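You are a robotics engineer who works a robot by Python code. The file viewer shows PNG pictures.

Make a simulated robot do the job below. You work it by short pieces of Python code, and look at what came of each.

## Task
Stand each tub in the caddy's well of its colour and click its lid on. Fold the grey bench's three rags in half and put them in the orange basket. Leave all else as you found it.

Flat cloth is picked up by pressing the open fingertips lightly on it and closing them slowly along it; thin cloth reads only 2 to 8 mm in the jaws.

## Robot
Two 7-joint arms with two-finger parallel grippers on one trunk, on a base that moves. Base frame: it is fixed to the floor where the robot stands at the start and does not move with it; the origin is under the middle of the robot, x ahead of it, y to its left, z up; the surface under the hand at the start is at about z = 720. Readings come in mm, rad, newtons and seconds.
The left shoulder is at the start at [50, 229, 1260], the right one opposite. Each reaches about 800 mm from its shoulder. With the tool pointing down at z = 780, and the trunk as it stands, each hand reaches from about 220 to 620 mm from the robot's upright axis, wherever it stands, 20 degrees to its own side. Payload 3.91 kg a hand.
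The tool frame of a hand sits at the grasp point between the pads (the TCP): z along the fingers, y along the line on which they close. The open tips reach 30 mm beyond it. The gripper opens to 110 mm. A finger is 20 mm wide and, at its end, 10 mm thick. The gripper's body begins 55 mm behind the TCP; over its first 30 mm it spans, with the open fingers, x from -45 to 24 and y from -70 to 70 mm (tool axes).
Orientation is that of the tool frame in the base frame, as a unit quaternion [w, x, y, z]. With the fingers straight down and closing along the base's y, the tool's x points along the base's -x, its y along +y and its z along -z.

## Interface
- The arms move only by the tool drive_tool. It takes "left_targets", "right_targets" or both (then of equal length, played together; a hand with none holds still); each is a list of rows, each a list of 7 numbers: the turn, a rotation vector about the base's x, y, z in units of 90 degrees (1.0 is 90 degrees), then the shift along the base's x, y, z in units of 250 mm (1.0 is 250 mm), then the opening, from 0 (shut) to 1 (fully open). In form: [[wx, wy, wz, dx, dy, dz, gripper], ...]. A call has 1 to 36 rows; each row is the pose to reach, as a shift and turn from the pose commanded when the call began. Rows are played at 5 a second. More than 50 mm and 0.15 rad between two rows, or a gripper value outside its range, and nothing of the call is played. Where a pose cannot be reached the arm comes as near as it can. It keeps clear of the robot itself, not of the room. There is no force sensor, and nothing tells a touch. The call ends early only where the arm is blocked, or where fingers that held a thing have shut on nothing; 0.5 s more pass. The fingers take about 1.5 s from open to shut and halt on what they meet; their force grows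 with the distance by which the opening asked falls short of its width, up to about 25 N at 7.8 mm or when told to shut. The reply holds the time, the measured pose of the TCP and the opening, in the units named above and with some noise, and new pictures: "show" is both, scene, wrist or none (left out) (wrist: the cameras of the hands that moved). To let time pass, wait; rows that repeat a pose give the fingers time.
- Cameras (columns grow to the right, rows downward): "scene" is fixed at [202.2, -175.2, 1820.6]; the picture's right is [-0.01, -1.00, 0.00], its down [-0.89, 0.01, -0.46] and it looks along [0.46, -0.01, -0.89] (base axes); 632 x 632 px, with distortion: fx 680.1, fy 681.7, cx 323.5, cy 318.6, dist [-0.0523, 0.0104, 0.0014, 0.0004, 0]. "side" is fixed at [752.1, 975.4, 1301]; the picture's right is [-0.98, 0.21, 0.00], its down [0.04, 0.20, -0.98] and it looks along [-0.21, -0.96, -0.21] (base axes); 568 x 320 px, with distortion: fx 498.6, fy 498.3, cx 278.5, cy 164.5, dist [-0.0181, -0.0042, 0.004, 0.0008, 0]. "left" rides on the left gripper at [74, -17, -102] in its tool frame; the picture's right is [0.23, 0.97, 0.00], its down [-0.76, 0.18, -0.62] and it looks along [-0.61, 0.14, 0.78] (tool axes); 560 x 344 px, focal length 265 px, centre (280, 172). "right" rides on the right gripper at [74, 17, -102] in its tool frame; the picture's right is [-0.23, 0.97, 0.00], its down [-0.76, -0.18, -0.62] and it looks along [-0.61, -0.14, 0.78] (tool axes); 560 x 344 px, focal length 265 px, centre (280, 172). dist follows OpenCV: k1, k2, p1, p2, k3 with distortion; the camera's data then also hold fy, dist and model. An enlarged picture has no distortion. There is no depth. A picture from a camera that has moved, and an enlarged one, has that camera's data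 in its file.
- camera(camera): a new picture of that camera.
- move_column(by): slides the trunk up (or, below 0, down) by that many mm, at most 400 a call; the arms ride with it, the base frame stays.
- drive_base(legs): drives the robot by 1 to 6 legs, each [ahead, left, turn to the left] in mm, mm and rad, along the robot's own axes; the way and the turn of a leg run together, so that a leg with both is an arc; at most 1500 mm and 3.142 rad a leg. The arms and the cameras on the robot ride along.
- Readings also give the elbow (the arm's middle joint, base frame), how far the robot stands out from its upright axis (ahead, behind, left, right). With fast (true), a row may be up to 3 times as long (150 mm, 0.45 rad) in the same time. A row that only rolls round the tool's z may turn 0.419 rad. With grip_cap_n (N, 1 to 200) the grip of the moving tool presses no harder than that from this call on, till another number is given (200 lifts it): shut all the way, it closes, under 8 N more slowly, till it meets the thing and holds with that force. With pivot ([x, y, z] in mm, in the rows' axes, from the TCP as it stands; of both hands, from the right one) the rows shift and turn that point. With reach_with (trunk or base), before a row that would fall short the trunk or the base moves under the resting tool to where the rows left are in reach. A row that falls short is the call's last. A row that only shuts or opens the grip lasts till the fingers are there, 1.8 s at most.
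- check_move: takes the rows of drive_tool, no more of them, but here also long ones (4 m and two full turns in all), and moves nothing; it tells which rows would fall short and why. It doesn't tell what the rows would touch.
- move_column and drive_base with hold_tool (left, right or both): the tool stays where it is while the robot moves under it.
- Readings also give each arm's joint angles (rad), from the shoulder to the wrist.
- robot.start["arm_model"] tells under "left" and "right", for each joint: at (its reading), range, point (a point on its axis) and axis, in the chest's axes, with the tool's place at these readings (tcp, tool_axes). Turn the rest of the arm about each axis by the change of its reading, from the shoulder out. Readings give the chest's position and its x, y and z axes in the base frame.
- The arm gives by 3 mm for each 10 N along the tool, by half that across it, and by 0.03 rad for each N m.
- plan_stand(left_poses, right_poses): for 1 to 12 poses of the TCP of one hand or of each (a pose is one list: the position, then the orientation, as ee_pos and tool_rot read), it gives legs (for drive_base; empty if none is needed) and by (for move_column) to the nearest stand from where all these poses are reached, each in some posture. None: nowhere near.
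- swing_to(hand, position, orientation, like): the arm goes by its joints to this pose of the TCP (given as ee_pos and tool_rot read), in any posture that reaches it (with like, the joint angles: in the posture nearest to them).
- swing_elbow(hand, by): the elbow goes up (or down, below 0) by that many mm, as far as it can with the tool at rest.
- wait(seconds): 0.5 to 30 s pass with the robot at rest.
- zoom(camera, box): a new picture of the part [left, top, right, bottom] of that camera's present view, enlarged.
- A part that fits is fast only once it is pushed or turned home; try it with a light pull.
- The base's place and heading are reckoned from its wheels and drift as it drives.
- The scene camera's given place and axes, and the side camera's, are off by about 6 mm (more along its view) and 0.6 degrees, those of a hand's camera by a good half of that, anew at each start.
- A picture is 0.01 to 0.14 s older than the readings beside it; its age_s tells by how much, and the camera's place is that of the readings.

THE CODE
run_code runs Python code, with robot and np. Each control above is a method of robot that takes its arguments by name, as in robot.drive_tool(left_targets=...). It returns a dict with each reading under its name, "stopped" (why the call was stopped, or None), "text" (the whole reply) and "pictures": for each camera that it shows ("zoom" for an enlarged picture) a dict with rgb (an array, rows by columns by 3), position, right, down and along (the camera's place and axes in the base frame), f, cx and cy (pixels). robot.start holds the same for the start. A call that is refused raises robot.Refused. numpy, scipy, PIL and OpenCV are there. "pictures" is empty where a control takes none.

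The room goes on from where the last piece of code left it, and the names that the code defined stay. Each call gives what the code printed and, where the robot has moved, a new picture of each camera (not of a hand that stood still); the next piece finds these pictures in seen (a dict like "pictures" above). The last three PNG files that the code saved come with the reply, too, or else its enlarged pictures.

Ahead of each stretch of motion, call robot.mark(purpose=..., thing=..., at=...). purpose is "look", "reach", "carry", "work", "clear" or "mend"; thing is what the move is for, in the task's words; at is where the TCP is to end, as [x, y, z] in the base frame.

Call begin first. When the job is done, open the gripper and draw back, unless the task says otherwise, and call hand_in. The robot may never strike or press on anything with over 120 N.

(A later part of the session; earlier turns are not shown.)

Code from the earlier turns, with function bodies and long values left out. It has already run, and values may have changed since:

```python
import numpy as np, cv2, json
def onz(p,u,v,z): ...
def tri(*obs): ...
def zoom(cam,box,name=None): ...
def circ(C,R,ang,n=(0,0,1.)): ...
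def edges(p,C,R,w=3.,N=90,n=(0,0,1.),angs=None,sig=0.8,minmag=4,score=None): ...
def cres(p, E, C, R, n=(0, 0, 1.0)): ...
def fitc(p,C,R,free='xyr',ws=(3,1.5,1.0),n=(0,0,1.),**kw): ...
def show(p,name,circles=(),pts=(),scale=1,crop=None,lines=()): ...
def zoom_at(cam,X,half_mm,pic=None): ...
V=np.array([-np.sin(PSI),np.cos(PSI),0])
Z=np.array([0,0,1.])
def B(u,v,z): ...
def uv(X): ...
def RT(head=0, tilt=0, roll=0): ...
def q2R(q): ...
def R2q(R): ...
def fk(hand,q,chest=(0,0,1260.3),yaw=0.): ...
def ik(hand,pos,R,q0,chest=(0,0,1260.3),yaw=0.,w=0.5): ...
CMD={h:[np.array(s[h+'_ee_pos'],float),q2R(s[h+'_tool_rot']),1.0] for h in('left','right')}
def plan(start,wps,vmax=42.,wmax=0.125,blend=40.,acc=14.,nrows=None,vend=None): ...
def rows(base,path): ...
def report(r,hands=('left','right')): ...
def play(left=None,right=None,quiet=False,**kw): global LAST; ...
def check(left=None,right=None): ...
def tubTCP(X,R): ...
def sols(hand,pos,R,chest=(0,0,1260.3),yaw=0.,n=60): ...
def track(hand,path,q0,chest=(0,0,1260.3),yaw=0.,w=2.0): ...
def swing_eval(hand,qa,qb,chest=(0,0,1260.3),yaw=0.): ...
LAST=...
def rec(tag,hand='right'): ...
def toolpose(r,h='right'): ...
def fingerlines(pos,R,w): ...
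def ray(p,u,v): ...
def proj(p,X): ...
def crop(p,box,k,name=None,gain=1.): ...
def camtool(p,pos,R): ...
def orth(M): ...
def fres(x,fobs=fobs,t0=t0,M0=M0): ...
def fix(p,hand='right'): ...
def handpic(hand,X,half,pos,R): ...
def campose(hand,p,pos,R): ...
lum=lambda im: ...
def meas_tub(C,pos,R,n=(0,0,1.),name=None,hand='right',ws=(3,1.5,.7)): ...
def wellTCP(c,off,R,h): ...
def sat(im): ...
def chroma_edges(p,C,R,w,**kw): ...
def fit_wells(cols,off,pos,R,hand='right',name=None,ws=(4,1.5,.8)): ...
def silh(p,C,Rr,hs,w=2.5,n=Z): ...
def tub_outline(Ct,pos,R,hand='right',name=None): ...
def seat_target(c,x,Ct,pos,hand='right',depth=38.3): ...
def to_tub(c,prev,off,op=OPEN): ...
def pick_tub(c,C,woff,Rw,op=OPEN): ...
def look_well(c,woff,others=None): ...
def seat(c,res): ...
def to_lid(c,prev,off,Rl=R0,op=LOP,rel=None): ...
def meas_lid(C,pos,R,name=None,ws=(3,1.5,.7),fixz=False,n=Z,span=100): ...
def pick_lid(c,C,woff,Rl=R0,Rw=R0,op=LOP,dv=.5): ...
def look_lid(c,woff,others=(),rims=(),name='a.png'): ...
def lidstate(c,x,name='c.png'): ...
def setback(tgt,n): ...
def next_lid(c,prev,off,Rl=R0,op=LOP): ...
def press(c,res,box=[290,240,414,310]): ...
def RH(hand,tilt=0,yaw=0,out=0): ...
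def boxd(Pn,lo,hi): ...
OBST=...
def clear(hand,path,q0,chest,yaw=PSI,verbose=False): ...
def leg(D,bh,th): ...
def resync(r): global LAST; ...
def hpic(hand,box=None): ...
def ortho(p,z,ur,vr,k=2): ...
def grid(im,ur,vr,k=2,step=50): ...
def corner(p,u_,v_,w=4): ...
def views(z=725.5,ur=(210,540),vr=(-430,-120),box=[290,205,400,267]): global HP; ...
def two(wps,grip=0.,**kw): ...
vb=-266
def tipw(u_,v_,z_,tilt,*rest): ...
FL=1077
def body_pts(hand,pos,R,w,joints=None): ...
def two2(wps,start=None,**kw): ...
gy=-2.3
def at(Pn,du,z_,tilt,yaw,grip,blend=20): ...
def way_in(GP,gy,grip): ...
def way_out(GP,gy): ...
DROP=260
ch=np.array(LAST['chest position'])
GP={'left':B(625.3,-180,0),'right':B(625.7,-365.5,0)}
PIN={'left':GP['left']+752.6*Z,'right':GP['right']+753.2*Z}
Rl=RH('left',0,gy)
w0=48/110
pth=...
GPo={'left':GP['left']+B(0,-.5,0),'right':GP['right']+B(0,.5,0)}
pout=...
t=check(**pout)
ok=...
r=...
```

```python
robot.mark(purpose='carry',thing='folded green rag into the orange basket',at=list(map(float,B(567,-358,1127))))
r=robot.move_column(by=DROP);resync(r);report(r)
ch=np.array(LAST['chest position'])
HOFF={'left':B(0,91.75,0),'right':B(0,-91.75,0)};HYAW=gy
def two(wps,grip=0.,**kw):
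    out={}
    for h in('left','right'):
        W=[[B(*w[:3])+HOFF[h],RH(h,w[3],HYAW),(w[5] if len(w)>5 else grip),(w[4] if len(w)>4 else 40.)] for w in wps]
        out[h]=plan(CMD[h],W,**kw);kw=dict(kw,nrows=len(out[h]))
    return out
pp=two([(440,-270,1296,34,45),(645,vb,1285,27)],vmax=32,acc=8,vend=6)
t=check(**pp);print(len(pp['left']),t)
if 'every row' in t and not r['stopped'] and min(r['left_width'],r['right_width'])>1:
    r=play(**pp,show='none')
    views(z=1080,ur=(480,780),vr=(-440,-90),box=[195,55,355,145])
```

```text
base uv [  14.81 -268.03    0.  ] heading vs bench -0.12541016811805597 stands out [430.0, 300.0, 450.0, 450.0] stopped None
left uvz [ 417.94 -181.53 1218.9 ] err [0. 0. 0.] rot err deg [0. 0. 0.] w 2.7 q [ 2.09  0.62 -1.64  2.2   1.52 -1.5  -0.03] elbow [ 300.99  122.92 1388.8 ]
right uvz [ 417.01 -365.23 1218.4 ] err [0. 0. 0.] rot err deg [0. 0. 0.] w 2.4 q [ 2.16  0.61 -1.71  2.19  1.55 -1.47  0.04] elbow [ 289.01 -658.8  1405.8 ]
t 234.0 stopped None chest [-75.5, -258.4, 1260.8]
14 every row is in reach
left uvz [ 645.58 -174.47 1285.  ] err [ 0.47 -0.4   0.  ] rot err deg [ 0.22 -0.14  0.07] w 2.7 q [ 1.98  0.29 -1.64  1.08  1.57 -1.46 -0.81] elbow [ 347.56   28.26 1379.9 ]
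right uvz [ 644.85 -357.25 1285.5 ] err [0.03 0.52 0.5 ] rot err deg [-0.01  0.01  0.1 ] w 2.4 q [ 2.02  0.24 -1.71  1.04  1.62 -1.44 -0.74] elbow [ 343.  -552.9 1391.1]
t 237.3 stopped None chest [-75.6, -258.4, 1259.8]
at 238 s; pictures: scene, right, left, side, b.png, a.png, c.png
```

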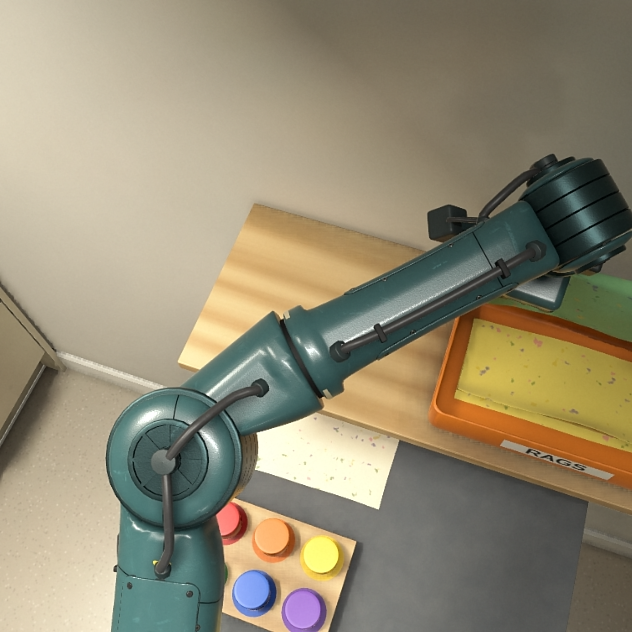

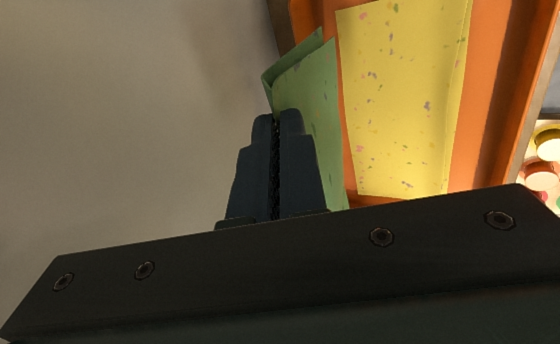

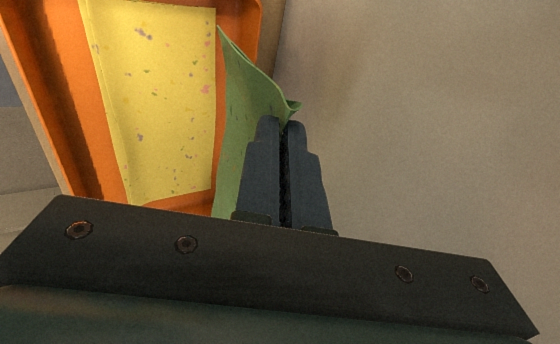

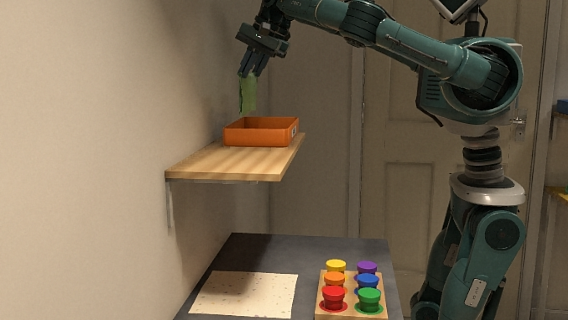

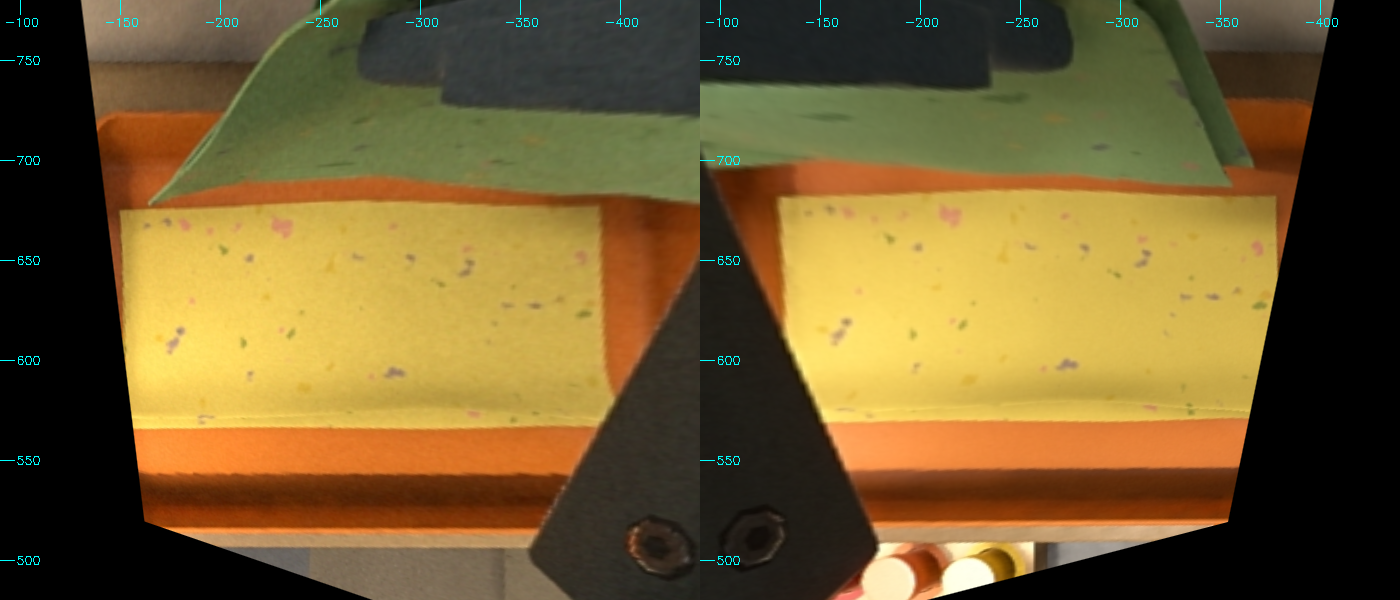

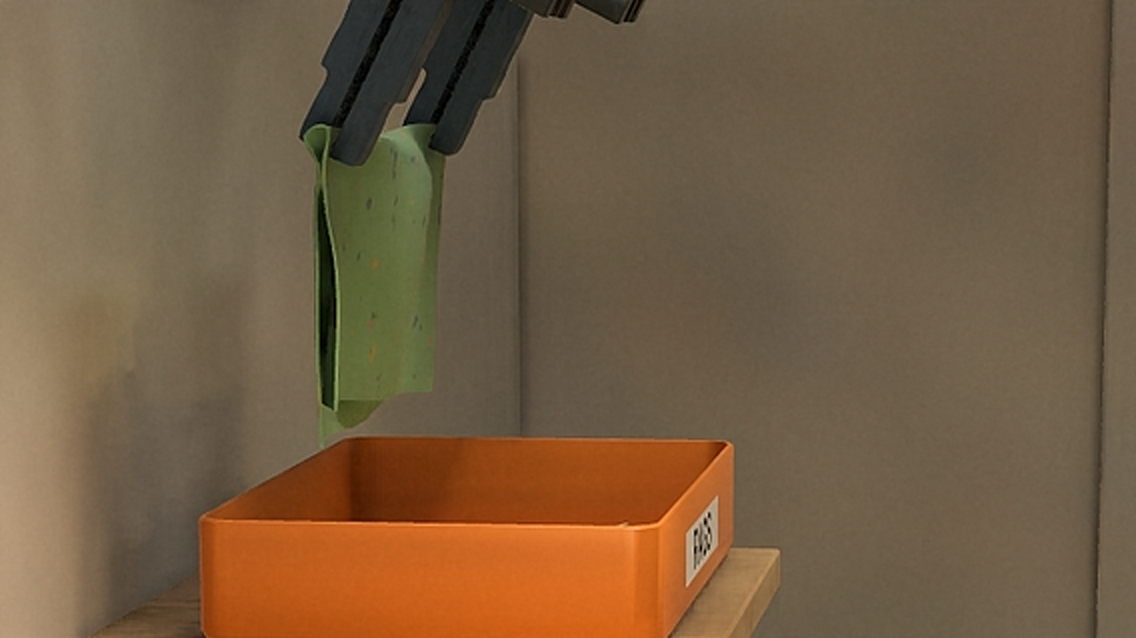

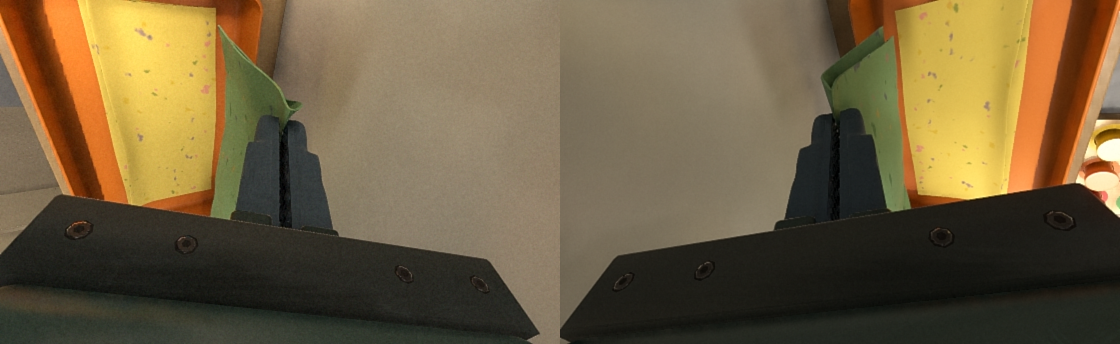

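```python
zl=hpic('left',[180,5,340,103]);show(zl,'a.png',scale=2)
zr_=hpic('right',[230,5,390,103]);show(zr_,'b.png',scale=2)
zs=zoom('side',[205,70,300,124]);show(zs,'c.png',scale=2)
```

```text
at 238 s; pictures: a.png, b.png, c.png
```

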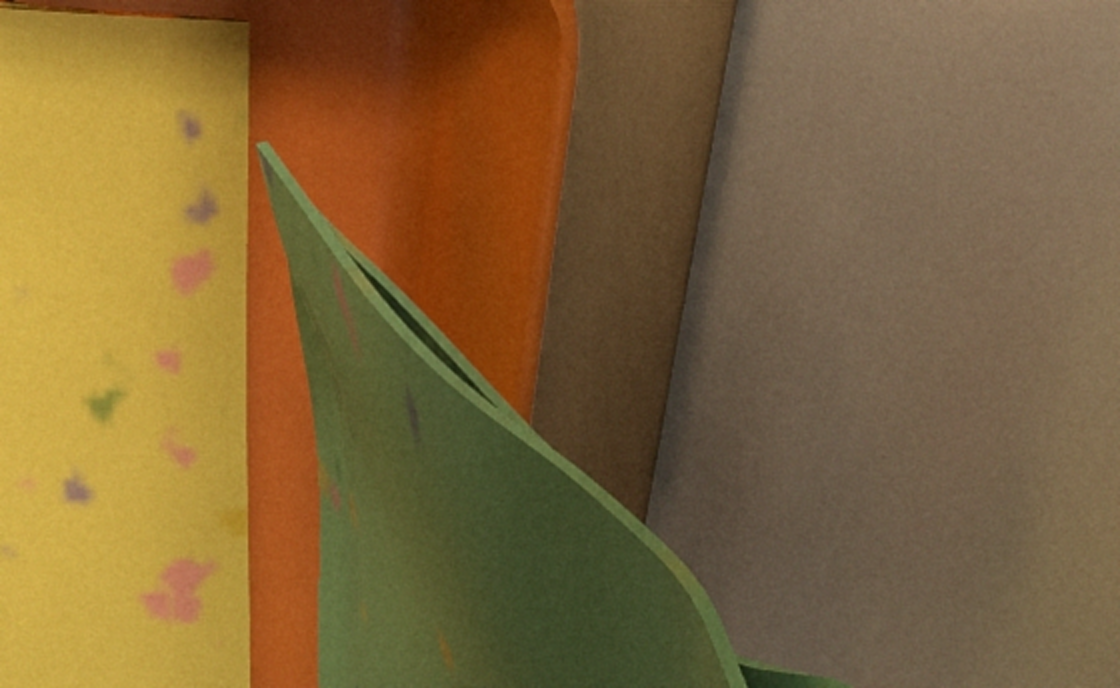

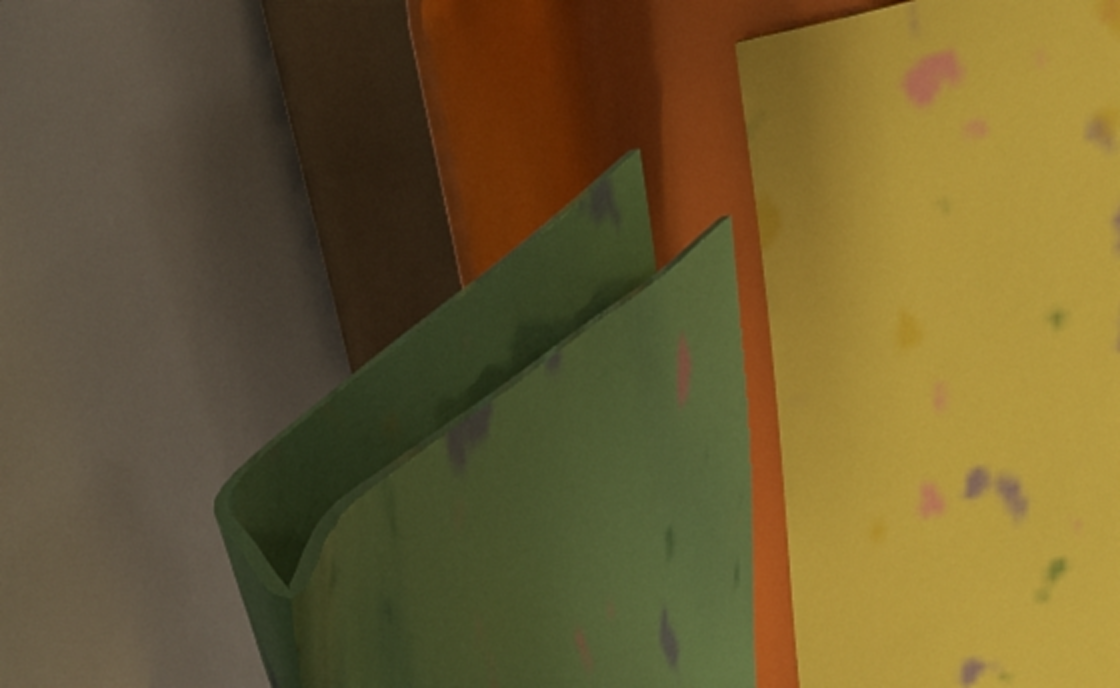

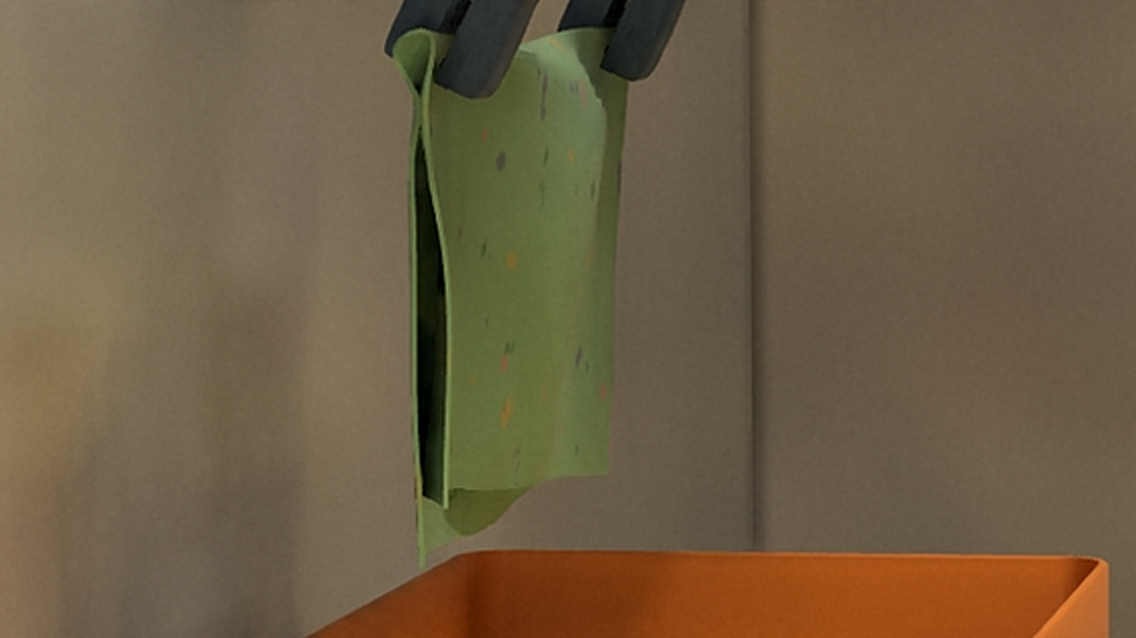

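```python
pp=two([tipw(682,vb,FL+140,25,15),tipw(682,vb,FL+117,25,8),tipw(663,vb,FL+106,24,12),tipw(633,vb,FL+83,22,15),tipw(599,vb,FL+50,19,15),tipw(574,vb,FL+22,16)],vmax=15,acc=7,vend=5)
t=check(**pp);print(len(pp['left']),t)
for h in pp: print(clear(h,pp[h],LAST[h+'_joint angles'],ch)[0])
if 'every row' in t:
    r=play(**pp,show='none')
    views(z=1083,ur=(480,740),vr=(-440,-90),box=[205,80,335,153])
```

```text
17 every row is in reach
{'shelf': (24, 16, 0), 'wall': (48, 4, 91), 'bk_front': (19, 16, 3), 'bk_l': (37, 16, 13)}
{'shelf': (24, 16, 20), 'wall': (48, 4, 40), 'bk_front': (19, 16, 33), 'bk_r': (28, 13, 10), 'bracket2': (48, 16, 30)}
left uvz [ 565.84 -173.94 1128.2 ] err [0.21 0.26 0.36] rot err deg [0.03 0.1  0.1 ] w 2.7 q [ 1.8   0.46 -1.73  1.54  1.53 -1.38 -0.52] elbow [ 349.88   80.12 1321.1 ]
right uvz [ 565.44 -358.2  1128.1 ] err [-0.43 -0.32  0.26] rot err deg [-0.09  0.27 -0.02] w 2.4 q [ 1.85  0.41 -1.8   1.51  1.58 -1.35 -0.44] elbow [ 348.28 -605.17 1335.8 ]
t 241.6 stopped None chest [-75.5, -258.2, 1260.1]
at 242 s; pictures: scene, right, left, side, b.png, a.png, c.png
```

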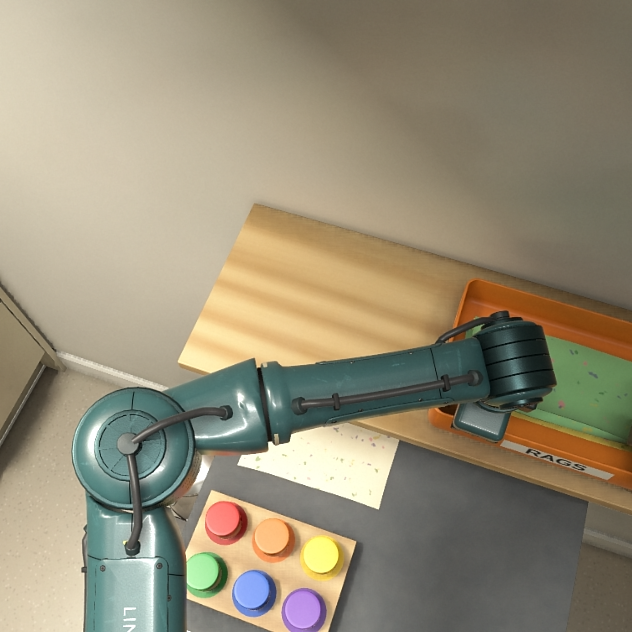

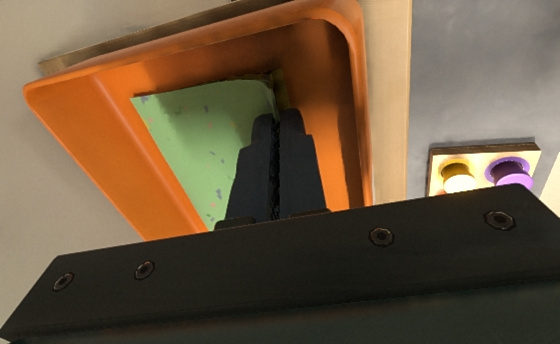

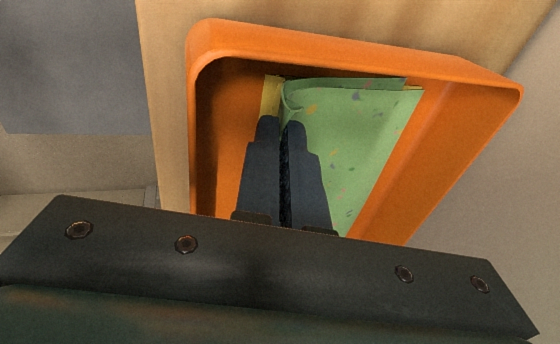

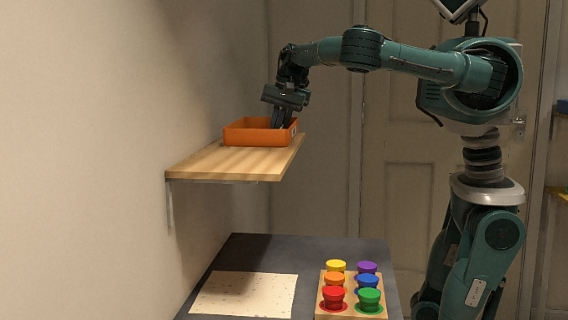

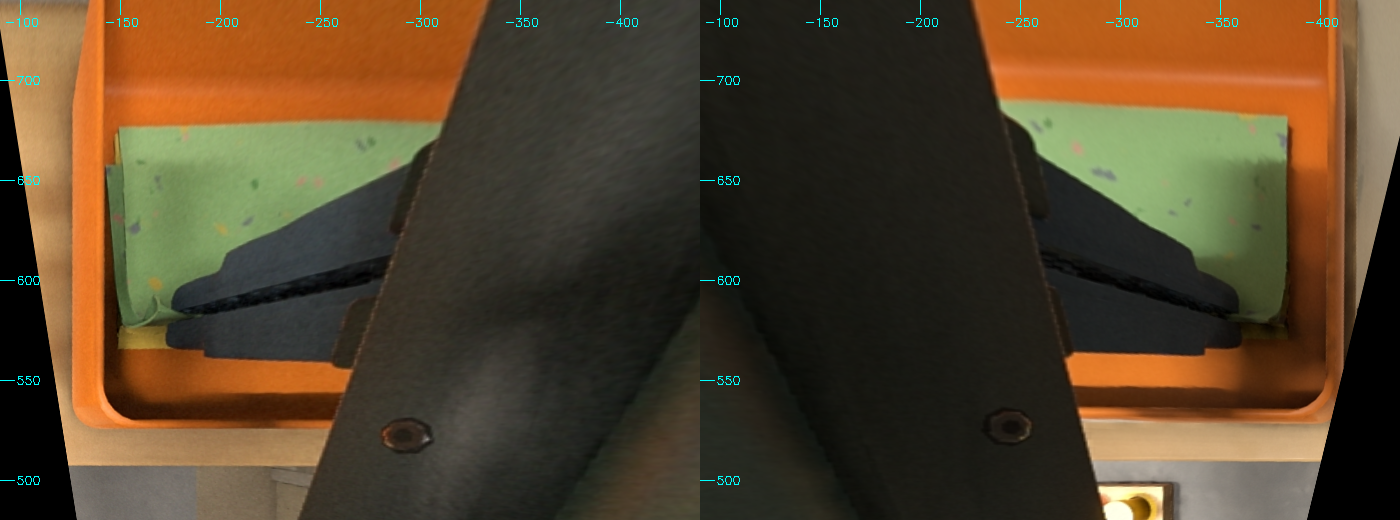

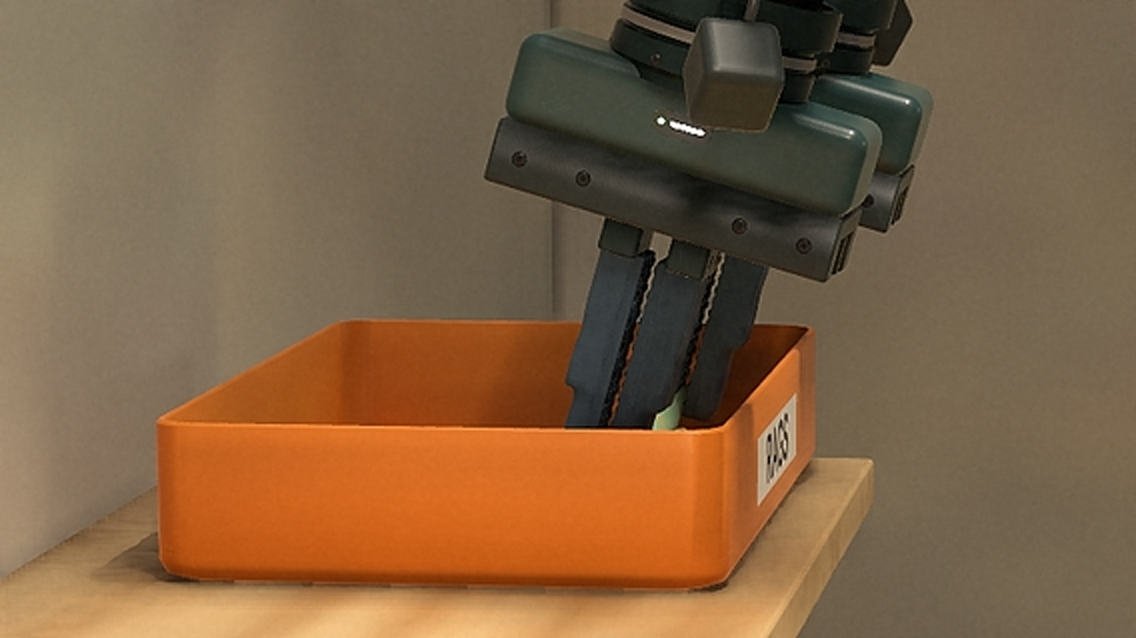

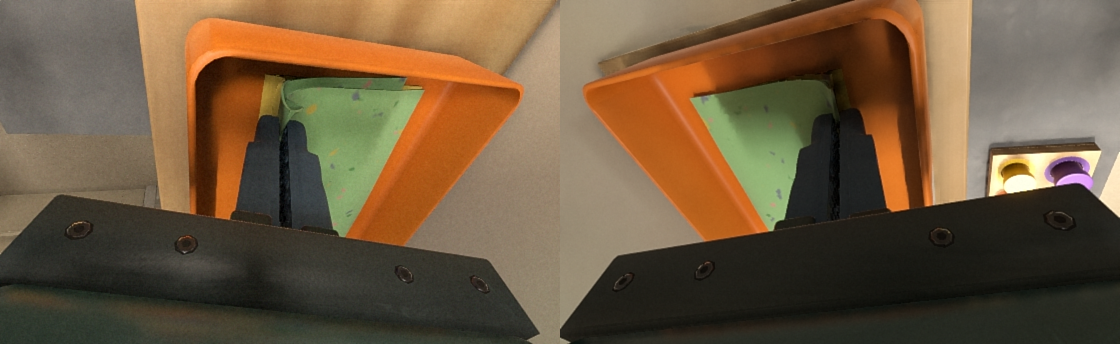

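```python
robot.mark(purpose='clear',thing='green rag',at=list(map(float,B(555,vb,1200)+HOFF['right'])))
o=21/110
r=play(**{h:[[CMD[h][0],CMD[h][1],o]] for h in('left','right')},show='none',quiet=True)
pp=two([tipw(571,vb,FL+45,16,10),tipw(565,vb,FL+98,18)],grip=o,vmax=16,acc=7)
r=play(**pp,show='none')
views(z=1083,ur=(480,740),vr=(-440,-90),box=[205,80,335,153])
show(hpic('left',[205,10,385,121]),'a.png',scale=2)
```

```text
left uvz [ 556.06 -174.   1204.2 ] err [0.4  0.12 0.67] rot err deg [0.31 0.36 0.06] w 20.7 q [ 1.92  0.47 -1.66  1.54  1.61 -1.49 -0.54] elbow [ 338.92   80.37 1356.  ]
right uvz [ 555.78 -358.   1204.5 ] err [-0.04 -0.26  0.97] rot err deg [0.22 0.3  0.05] w 20.4 q [ 1.96  0.42 -1.72  1.51  1.65 -1.46 -0.46] elbow [ 335.64 -608.73 1368.  ]
t 244.4 stopped None chest [-75.4, -258.4, 1261.4]
at 244 s; pictures: scene, right, left, side, b.png, c.png, a.png
```

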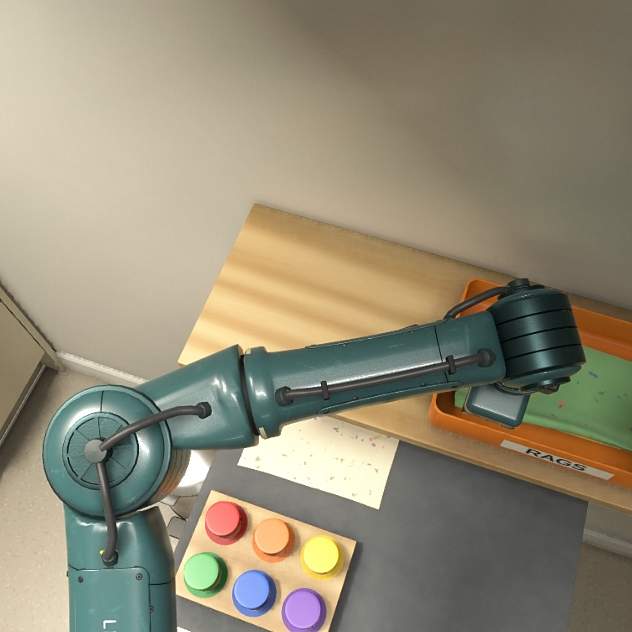

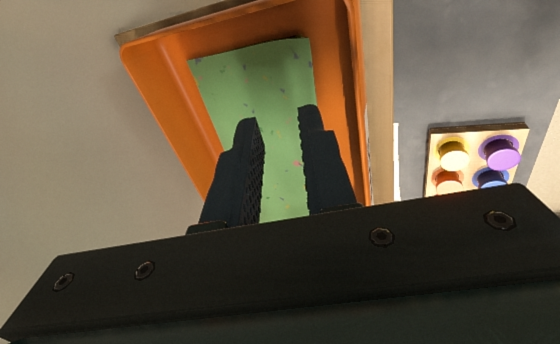

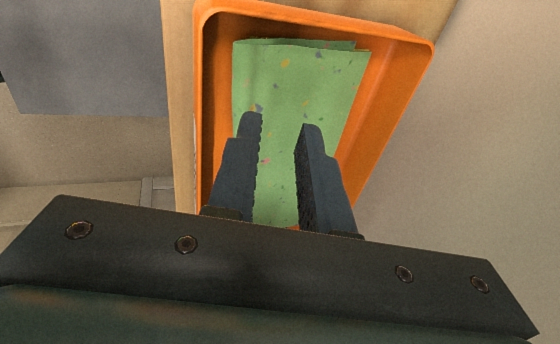

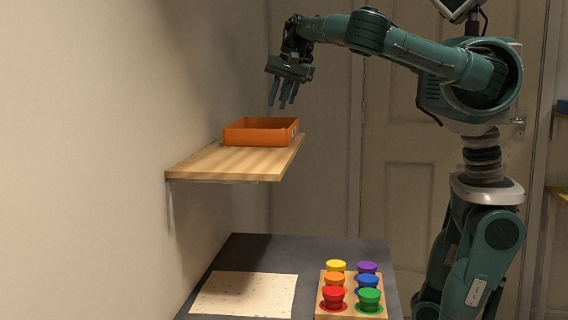

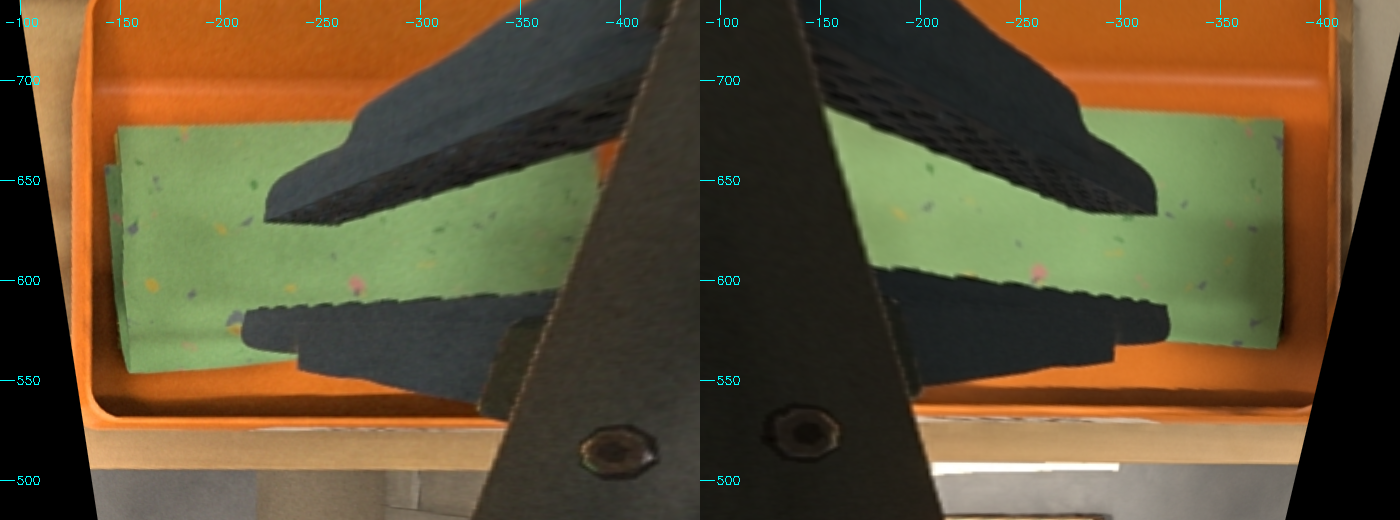

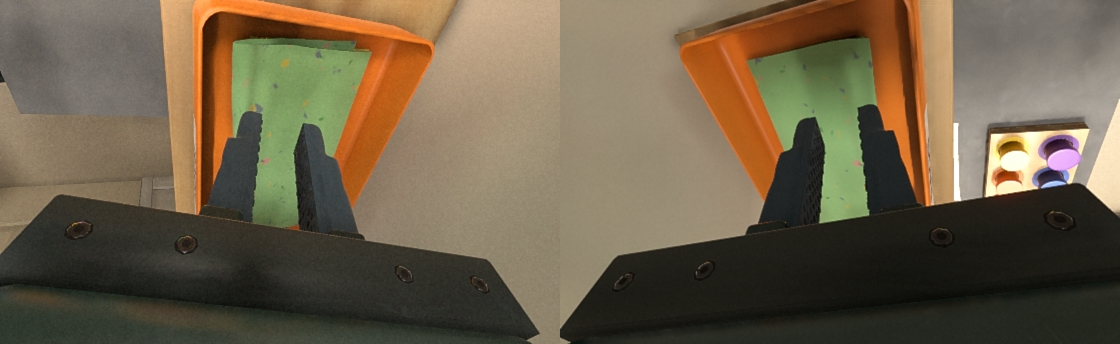

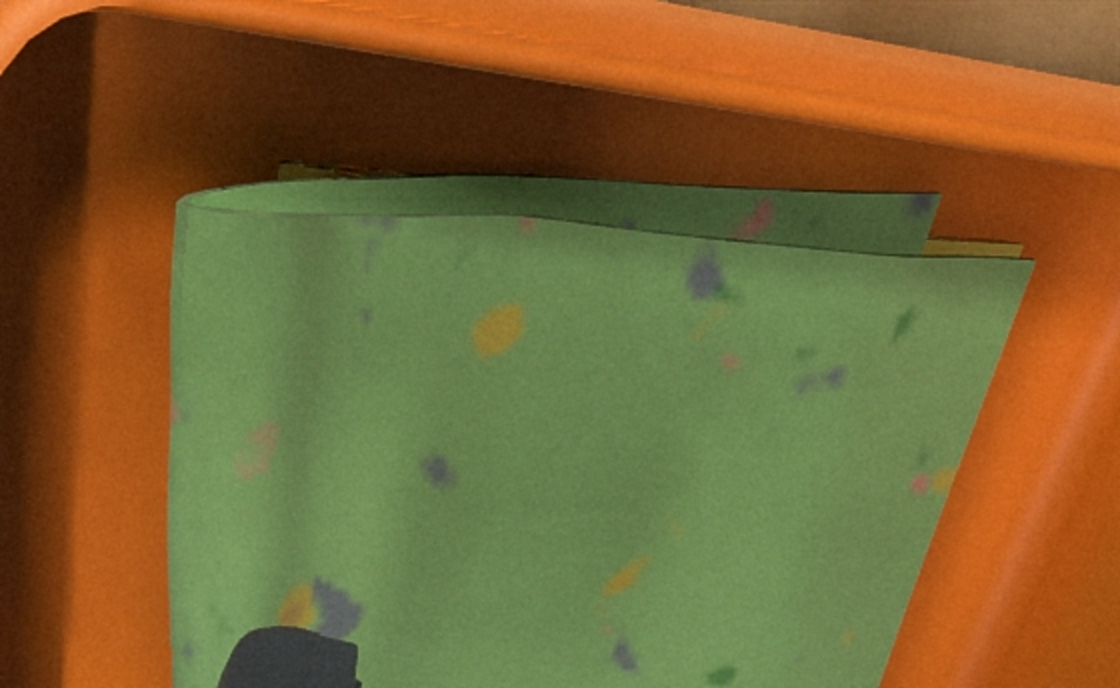

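```python
RO3=42/110;gy=1.3
WP={'left':B(610.5,110,0),'right':B(623,-75,0)}
SH=281.
WPb={h:WP[h]-SH*V for h in WP}
back=two2([at(WPb,-190,1200,30,gy,RO3,40),at(WPb,-200,872+DROP,31,gy,RO3)],vmax=38,acc=11)
robot.mark(purpose='reach',thing='white rag, at both ends of its middle line',at=list(map(float,WP['right']+753*Z)))
t=check(**back);print(t)
def way_in_w(GP,gy,grip): return [at(GP,-150,850,34,gy,grip,25),at(GP,-103,800,31,gy,grip,20),at(GP,-55,774,13,gy,grip,20),at(GP,0,767,0,gy,grip)]
def way_out_w(GP,gy): return [at(GP,-3,777,9,gy,0,8),at(GP,-18,832,46,gy,0,18),at(GP,-80,885,52,gy,0,22),at(GP,-150,945,45,gy,0,22),at(GP,-195,975,32,gy,0)]
ch=np.array(LAST['chest position']);ch2=ch+SH*V-DROP*Z
for h in back:
    a=clear(h,back[h],LAST[h+'_joint angles'],ch);print(h,a[0])
    st={k:[back[k][-1][0]-DROP*Z+SH*V,back[k][-1][1],RO3] for k in back}
    pin=two2(way_in_w(WP,gy,RO3),start=st,vmax=28,acc=10,vend=7)
    b=clear(h,pin[h],a[3],ch2);print('   in',b[0],b[1])
    st={k:[WP[k]+753*Z,RH(k,0,gy),0] for k in back}
    pout=two2(way_out_w(WP,gy),start=st,vmax=22,acc=6,vend=9)
    c_=clear(h,pout[h],b[3],ch2);print('   out',c_[0],c_[1],c_[2])
```

```text
every row is in reach
left {'bk_front': (47, 1, 10)}
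   in {'shelf': (35, 9, 106), 'tubs': (23, 5, 43), 'bracket': (35, 11, 105), 'bench': (13, 10, 0)} 0.0
   out {'shelf': (27, 3, 105), 'bracket': (31, 3, 100), 'bench': (2, 0, 0)} 0.0 [0.94 0.64 0.72 0.28 1.22 0.38 2.2 ]
right {'bk_front': (47, 1, 20), 'bk_r': (56, 1, 30)}
   in {'shelf': (29, 9, 107), 'tubs': (29, 5, 88), 'bk_front': (51, 9, 106), 'bk_l': (54, 9, 105), 'bench': (13, 10, 20)} 0.0
   out {'shelf': (22, 3, 106), 'bk_front': (45, 3, 105), 'bk_l': (47, 3, 104), 'bench': (2, 0, 20)} 0.0 [0.91 0.57 0.69 0.32 1.18 0.46 2.1 ]
at 244 s; pictures: scene, side
```

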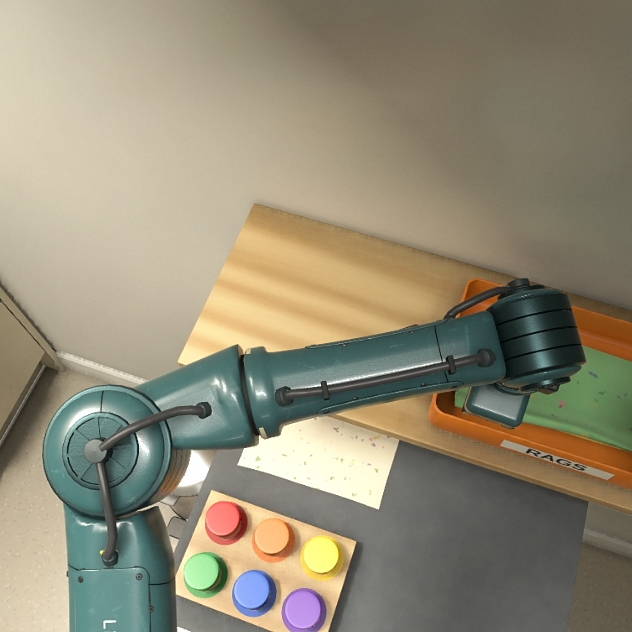

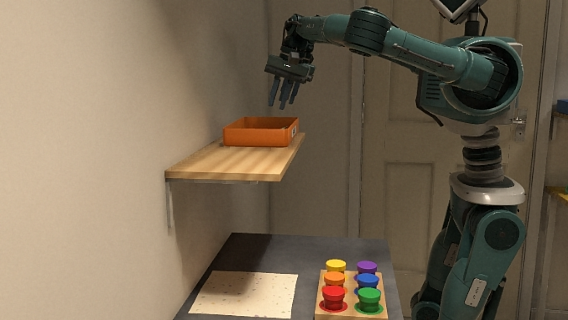

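```python
r=play(**back,show='none')
if not r['stopped']:
    r=robot.drive_base(legs=[[0.,SH,0.]]);resync(r)
    if not r['stopped']:
        r=robot.move_column(by=-DROP);resync(r);report(r)
        views(z=725.5,ur=(260,780),vr=(-160,200),box=[170,150,470,320])
```

```text
left uvz [ 410.42 -171.18 1132.7 ] err [-0.13 -0.14  0.7 ] rot err deg [0.18 0.21 0.  ] w 42.0 q [ 1.92  0.62 -1.78  2.32  1.25 -1.46  0.19] elbow [ 319.48  122.45 1347.9 ]
right uvz [ 423.3  -356.22 1132.6 ] err [ 0.21 -0.31  0.6 ] rot err deg [-0.12  0.44 -0.  ] w 42.6 q [ 1.97  0.57 -1.84  2.26  1.26 -1.38  0.13] elbow [ 316.87 -650.85 1363.  ]
t 246.7 stopped None chest [-75.6, -258.4, 1261.4]
base uv [20.09  0.11  0.  ] heading vs bench -0.24000172714422072 stands out [450.0, 300.0, 460.0, 440.0] stopped None
base uv [20.08  0.43  0.  ] heading vs bench -0.24000172714422072 stands out [450.0, 300.0, 460.0, 440.0] stopped None
left uvz [412.72  98.11 872.8 ] err [0. 0. 0.] rot err deg [0. 0. 0.] w 42.0 q [ 1.92  0.62 -1.78  2.32  1.25 -1.46  0.19] elbow [ 320.94  391.11 1089.  ]
right uvz [426.22 -86.6  873.7 ] err [0. 0. 0.] rot err deg [0. 0. 0.] w 42.6 q [ 1.97  0.57 -1.84  2.26  1.26 -1.38  0.13] elbow [ 321.1  -381.91 1103.  ]
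t 253.6 stopped None chest [19.2, -7.3, 1002.4]
at 254 s; pictures: scene, right, left, side, b.png, a.png, c.png
```

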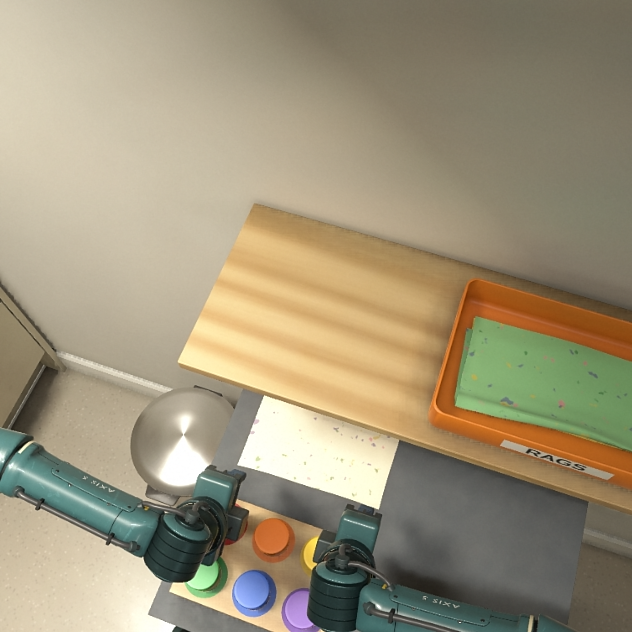

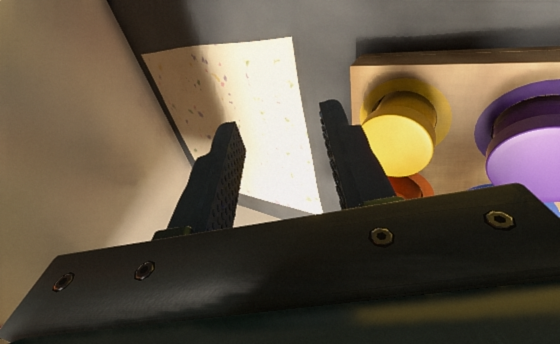

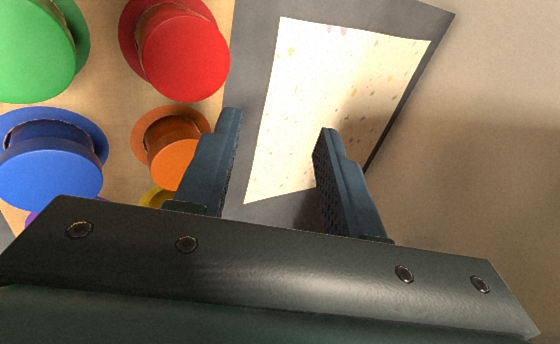

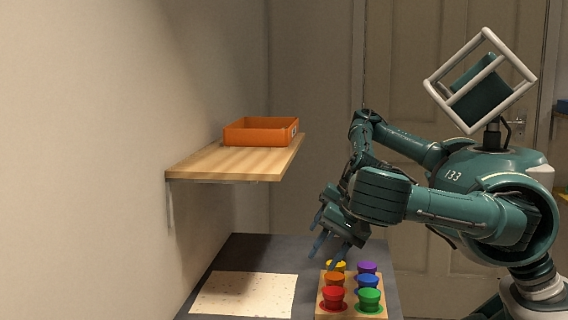

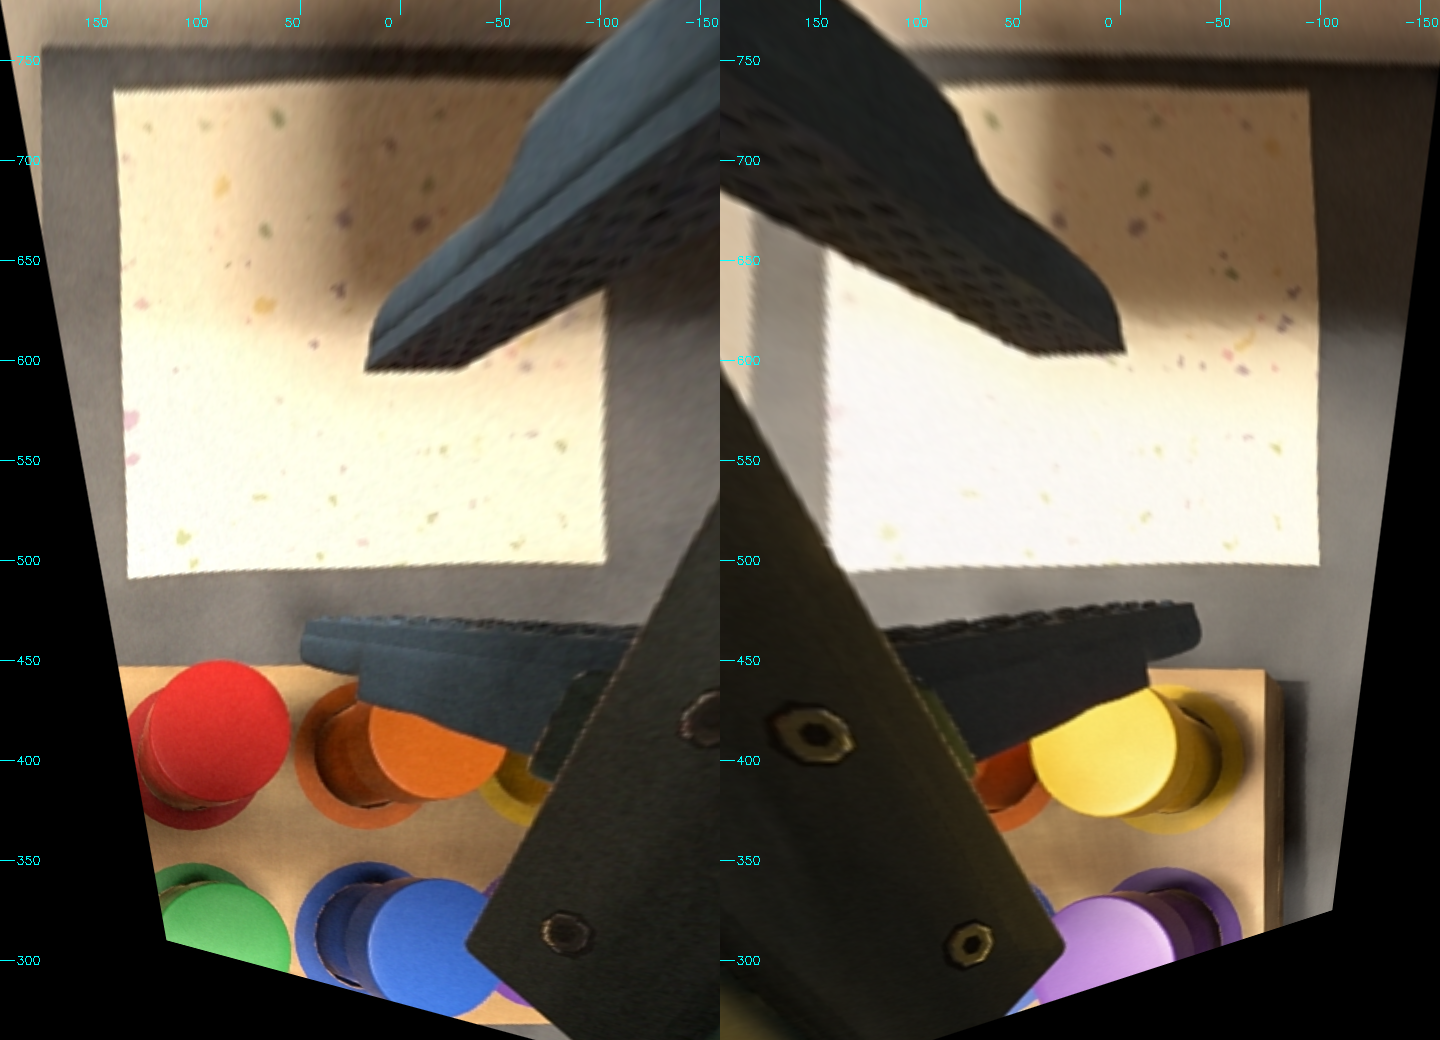

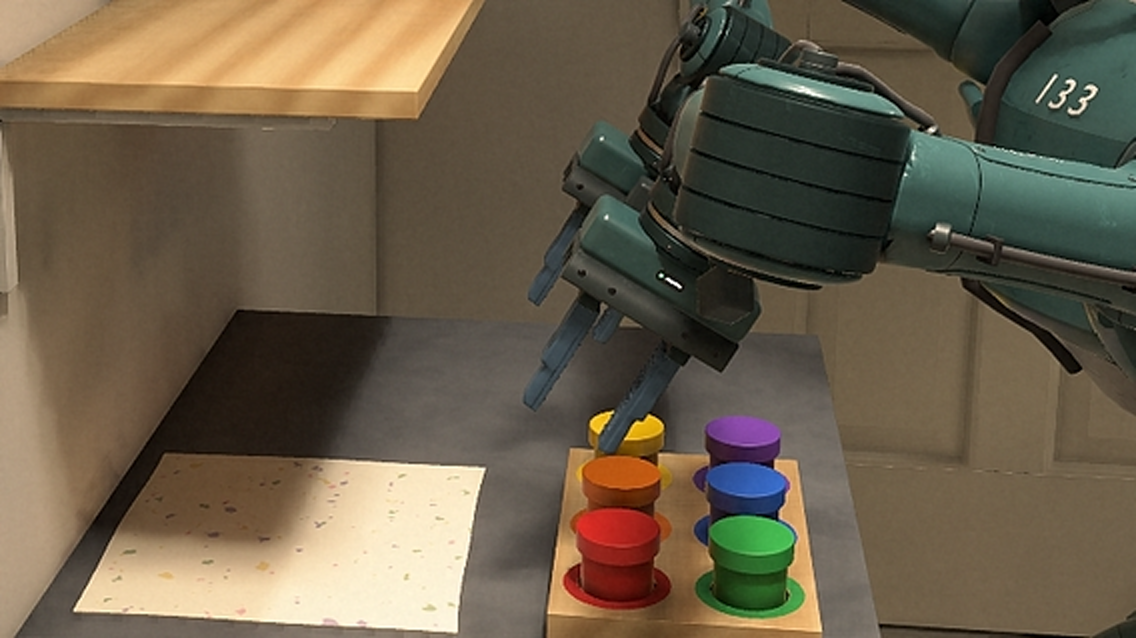

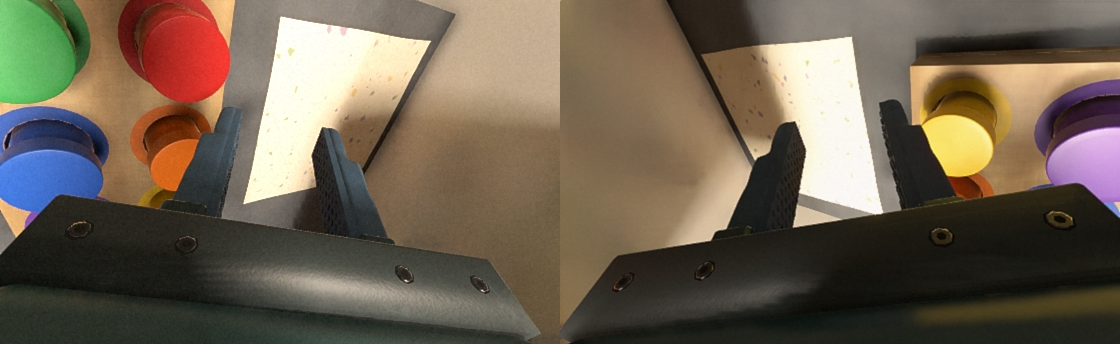

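```python
ch=np.array(LAST['chest position'])
print(ch, {h:uv(CMD[h][0]) if isinstance(CMD[h],(list,tuple)) else CMD[h] for h in CMD})
print(WP,gy,RO3,DROP,FL,vb)
```

```text
[  19.2   -7.3 1002.4] {'left': array([412.72,  98.11, 872.8 ]), 'right': array([426.22, -86.6 , 873.7 ])}
{'left': array([ 611.12, -106.5 ,    0.  ]), 'right': array([ 559.28, -284.53,    0.  ])} 1.3 0.38181818181818183 260 1077 -266
at 254 s; pictures: none, as the robot has not moved
```

```python
WP={'left':B(613.5,114,0),'right':B(618,-74,0)}
pin=two2(way_in_w(WP,gy,RO3),vmax=28,acc=10,vend=7)
print(len(pin['left']),check(**pin))
for h in pin: print(h,clear(h,pin[h],LAST[h+'_joint angles'],ch))
print(OBST)
```

```text
13 every row is in reach
left ({'shelf': (33, 10, 106), 'tubs': (26, 5, 43), 'bracket': (33, 12, 105), 'bench': (13, 11, 0)}, np.float64(0.0), array([1.05, 0.67, 0.66, 0.21, 1.18, 0.55, 2.16]), array([ 1.58,  0.27, -1.76,  0.98,  1.68, -1.42, -0.84]), array([ 375.,  292., 1000.]))
right ({'shelf': (27, 10, 107), 'tubs': (25, 5, 88), 'bk_front': (50, 10, 106), 'bk_l': (54, 10, 105), 'bench': (13, 11, 20)}, np.float64(0.0), array([1.  , 0.54, 0.62, 0.27, 1.15, 0.59, 2.12]), array([ 1.58,  0.14, -1.78,  0.86,  1.71, -1.42, -0.88]), array([ 380., -253., 1000.]))
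{'shelf': ([505, -480, 1052], [760, 180, 1072]), 'tubs': ([285, -70, 720], [420, 141, 790]), 'wall': ([758, -2000, 0], [900, 2000, 3000]), 'bk_front': ([527, -402, 1069], [532, -122, 1120]), 'bk_back': ([705, -402, 1069], [710, -122, 1120]), 'bk_l': ([527, -127, 1069], [710, -122, 1120]), 'bk_r': ([527, -402, 1069], [710, -397, 1120]), 'bracket': ([553, 140, 1043], [760, 180, 1060]), 'bracket2': ([553, -480, 1043], [760, -400, 1060]), 'bench': ([235, -420, 690], [760, 180, 724])}
at 254 s; pictures: scene, side
```

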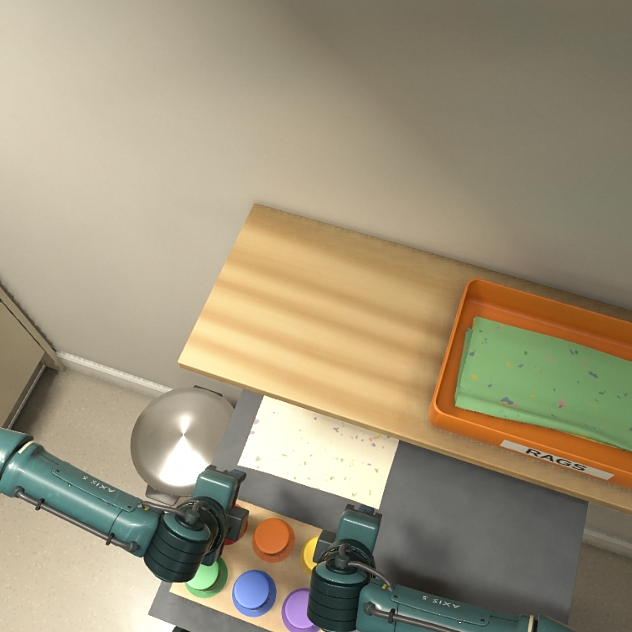

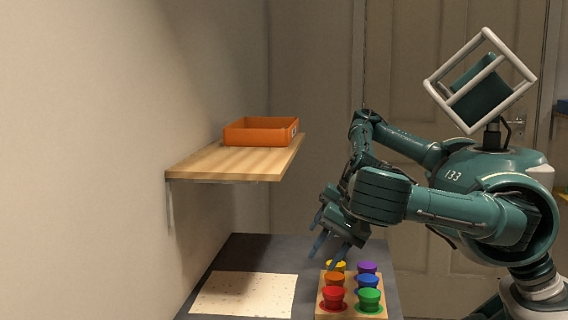

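```python
robot.mark(purpose='reach',thing='white rag',at=(WP['right']+Z*753).round().tolist())
r=play(**pin,show='none')
views(z=725.5,ur=(470,780),vr=(-160,200),box=[170,200,330,320])
```

```text
left uvz [613.54 113.57 766.9 ] err [-0.11 -0.42 -0.1 ] rot err deg [ 0.09  0.07 -0.16] w 42.0 q [ 1.58  0.27 -1.77  0.98  1.7  -1.42 -0.84] elbow [ 375.99  290.72 1001.9 ]
right uvz [617.73 -74.23 766.3 ] err [-0.33 -0.13 -0.7 ] rot err deg [0.25 0.04 0.32] w 42.6 q [ 1.59  0.13 -1.8   0.86  1.74 -1.41 -0.89] elbow [ 379.71 -251.95 1001.9 ]
t 256.7 stopped None chest [19.2, -7.3, 1001.9]
at 257 s; pictures: scene, right, left, side, b.png, a.png, c.png
```

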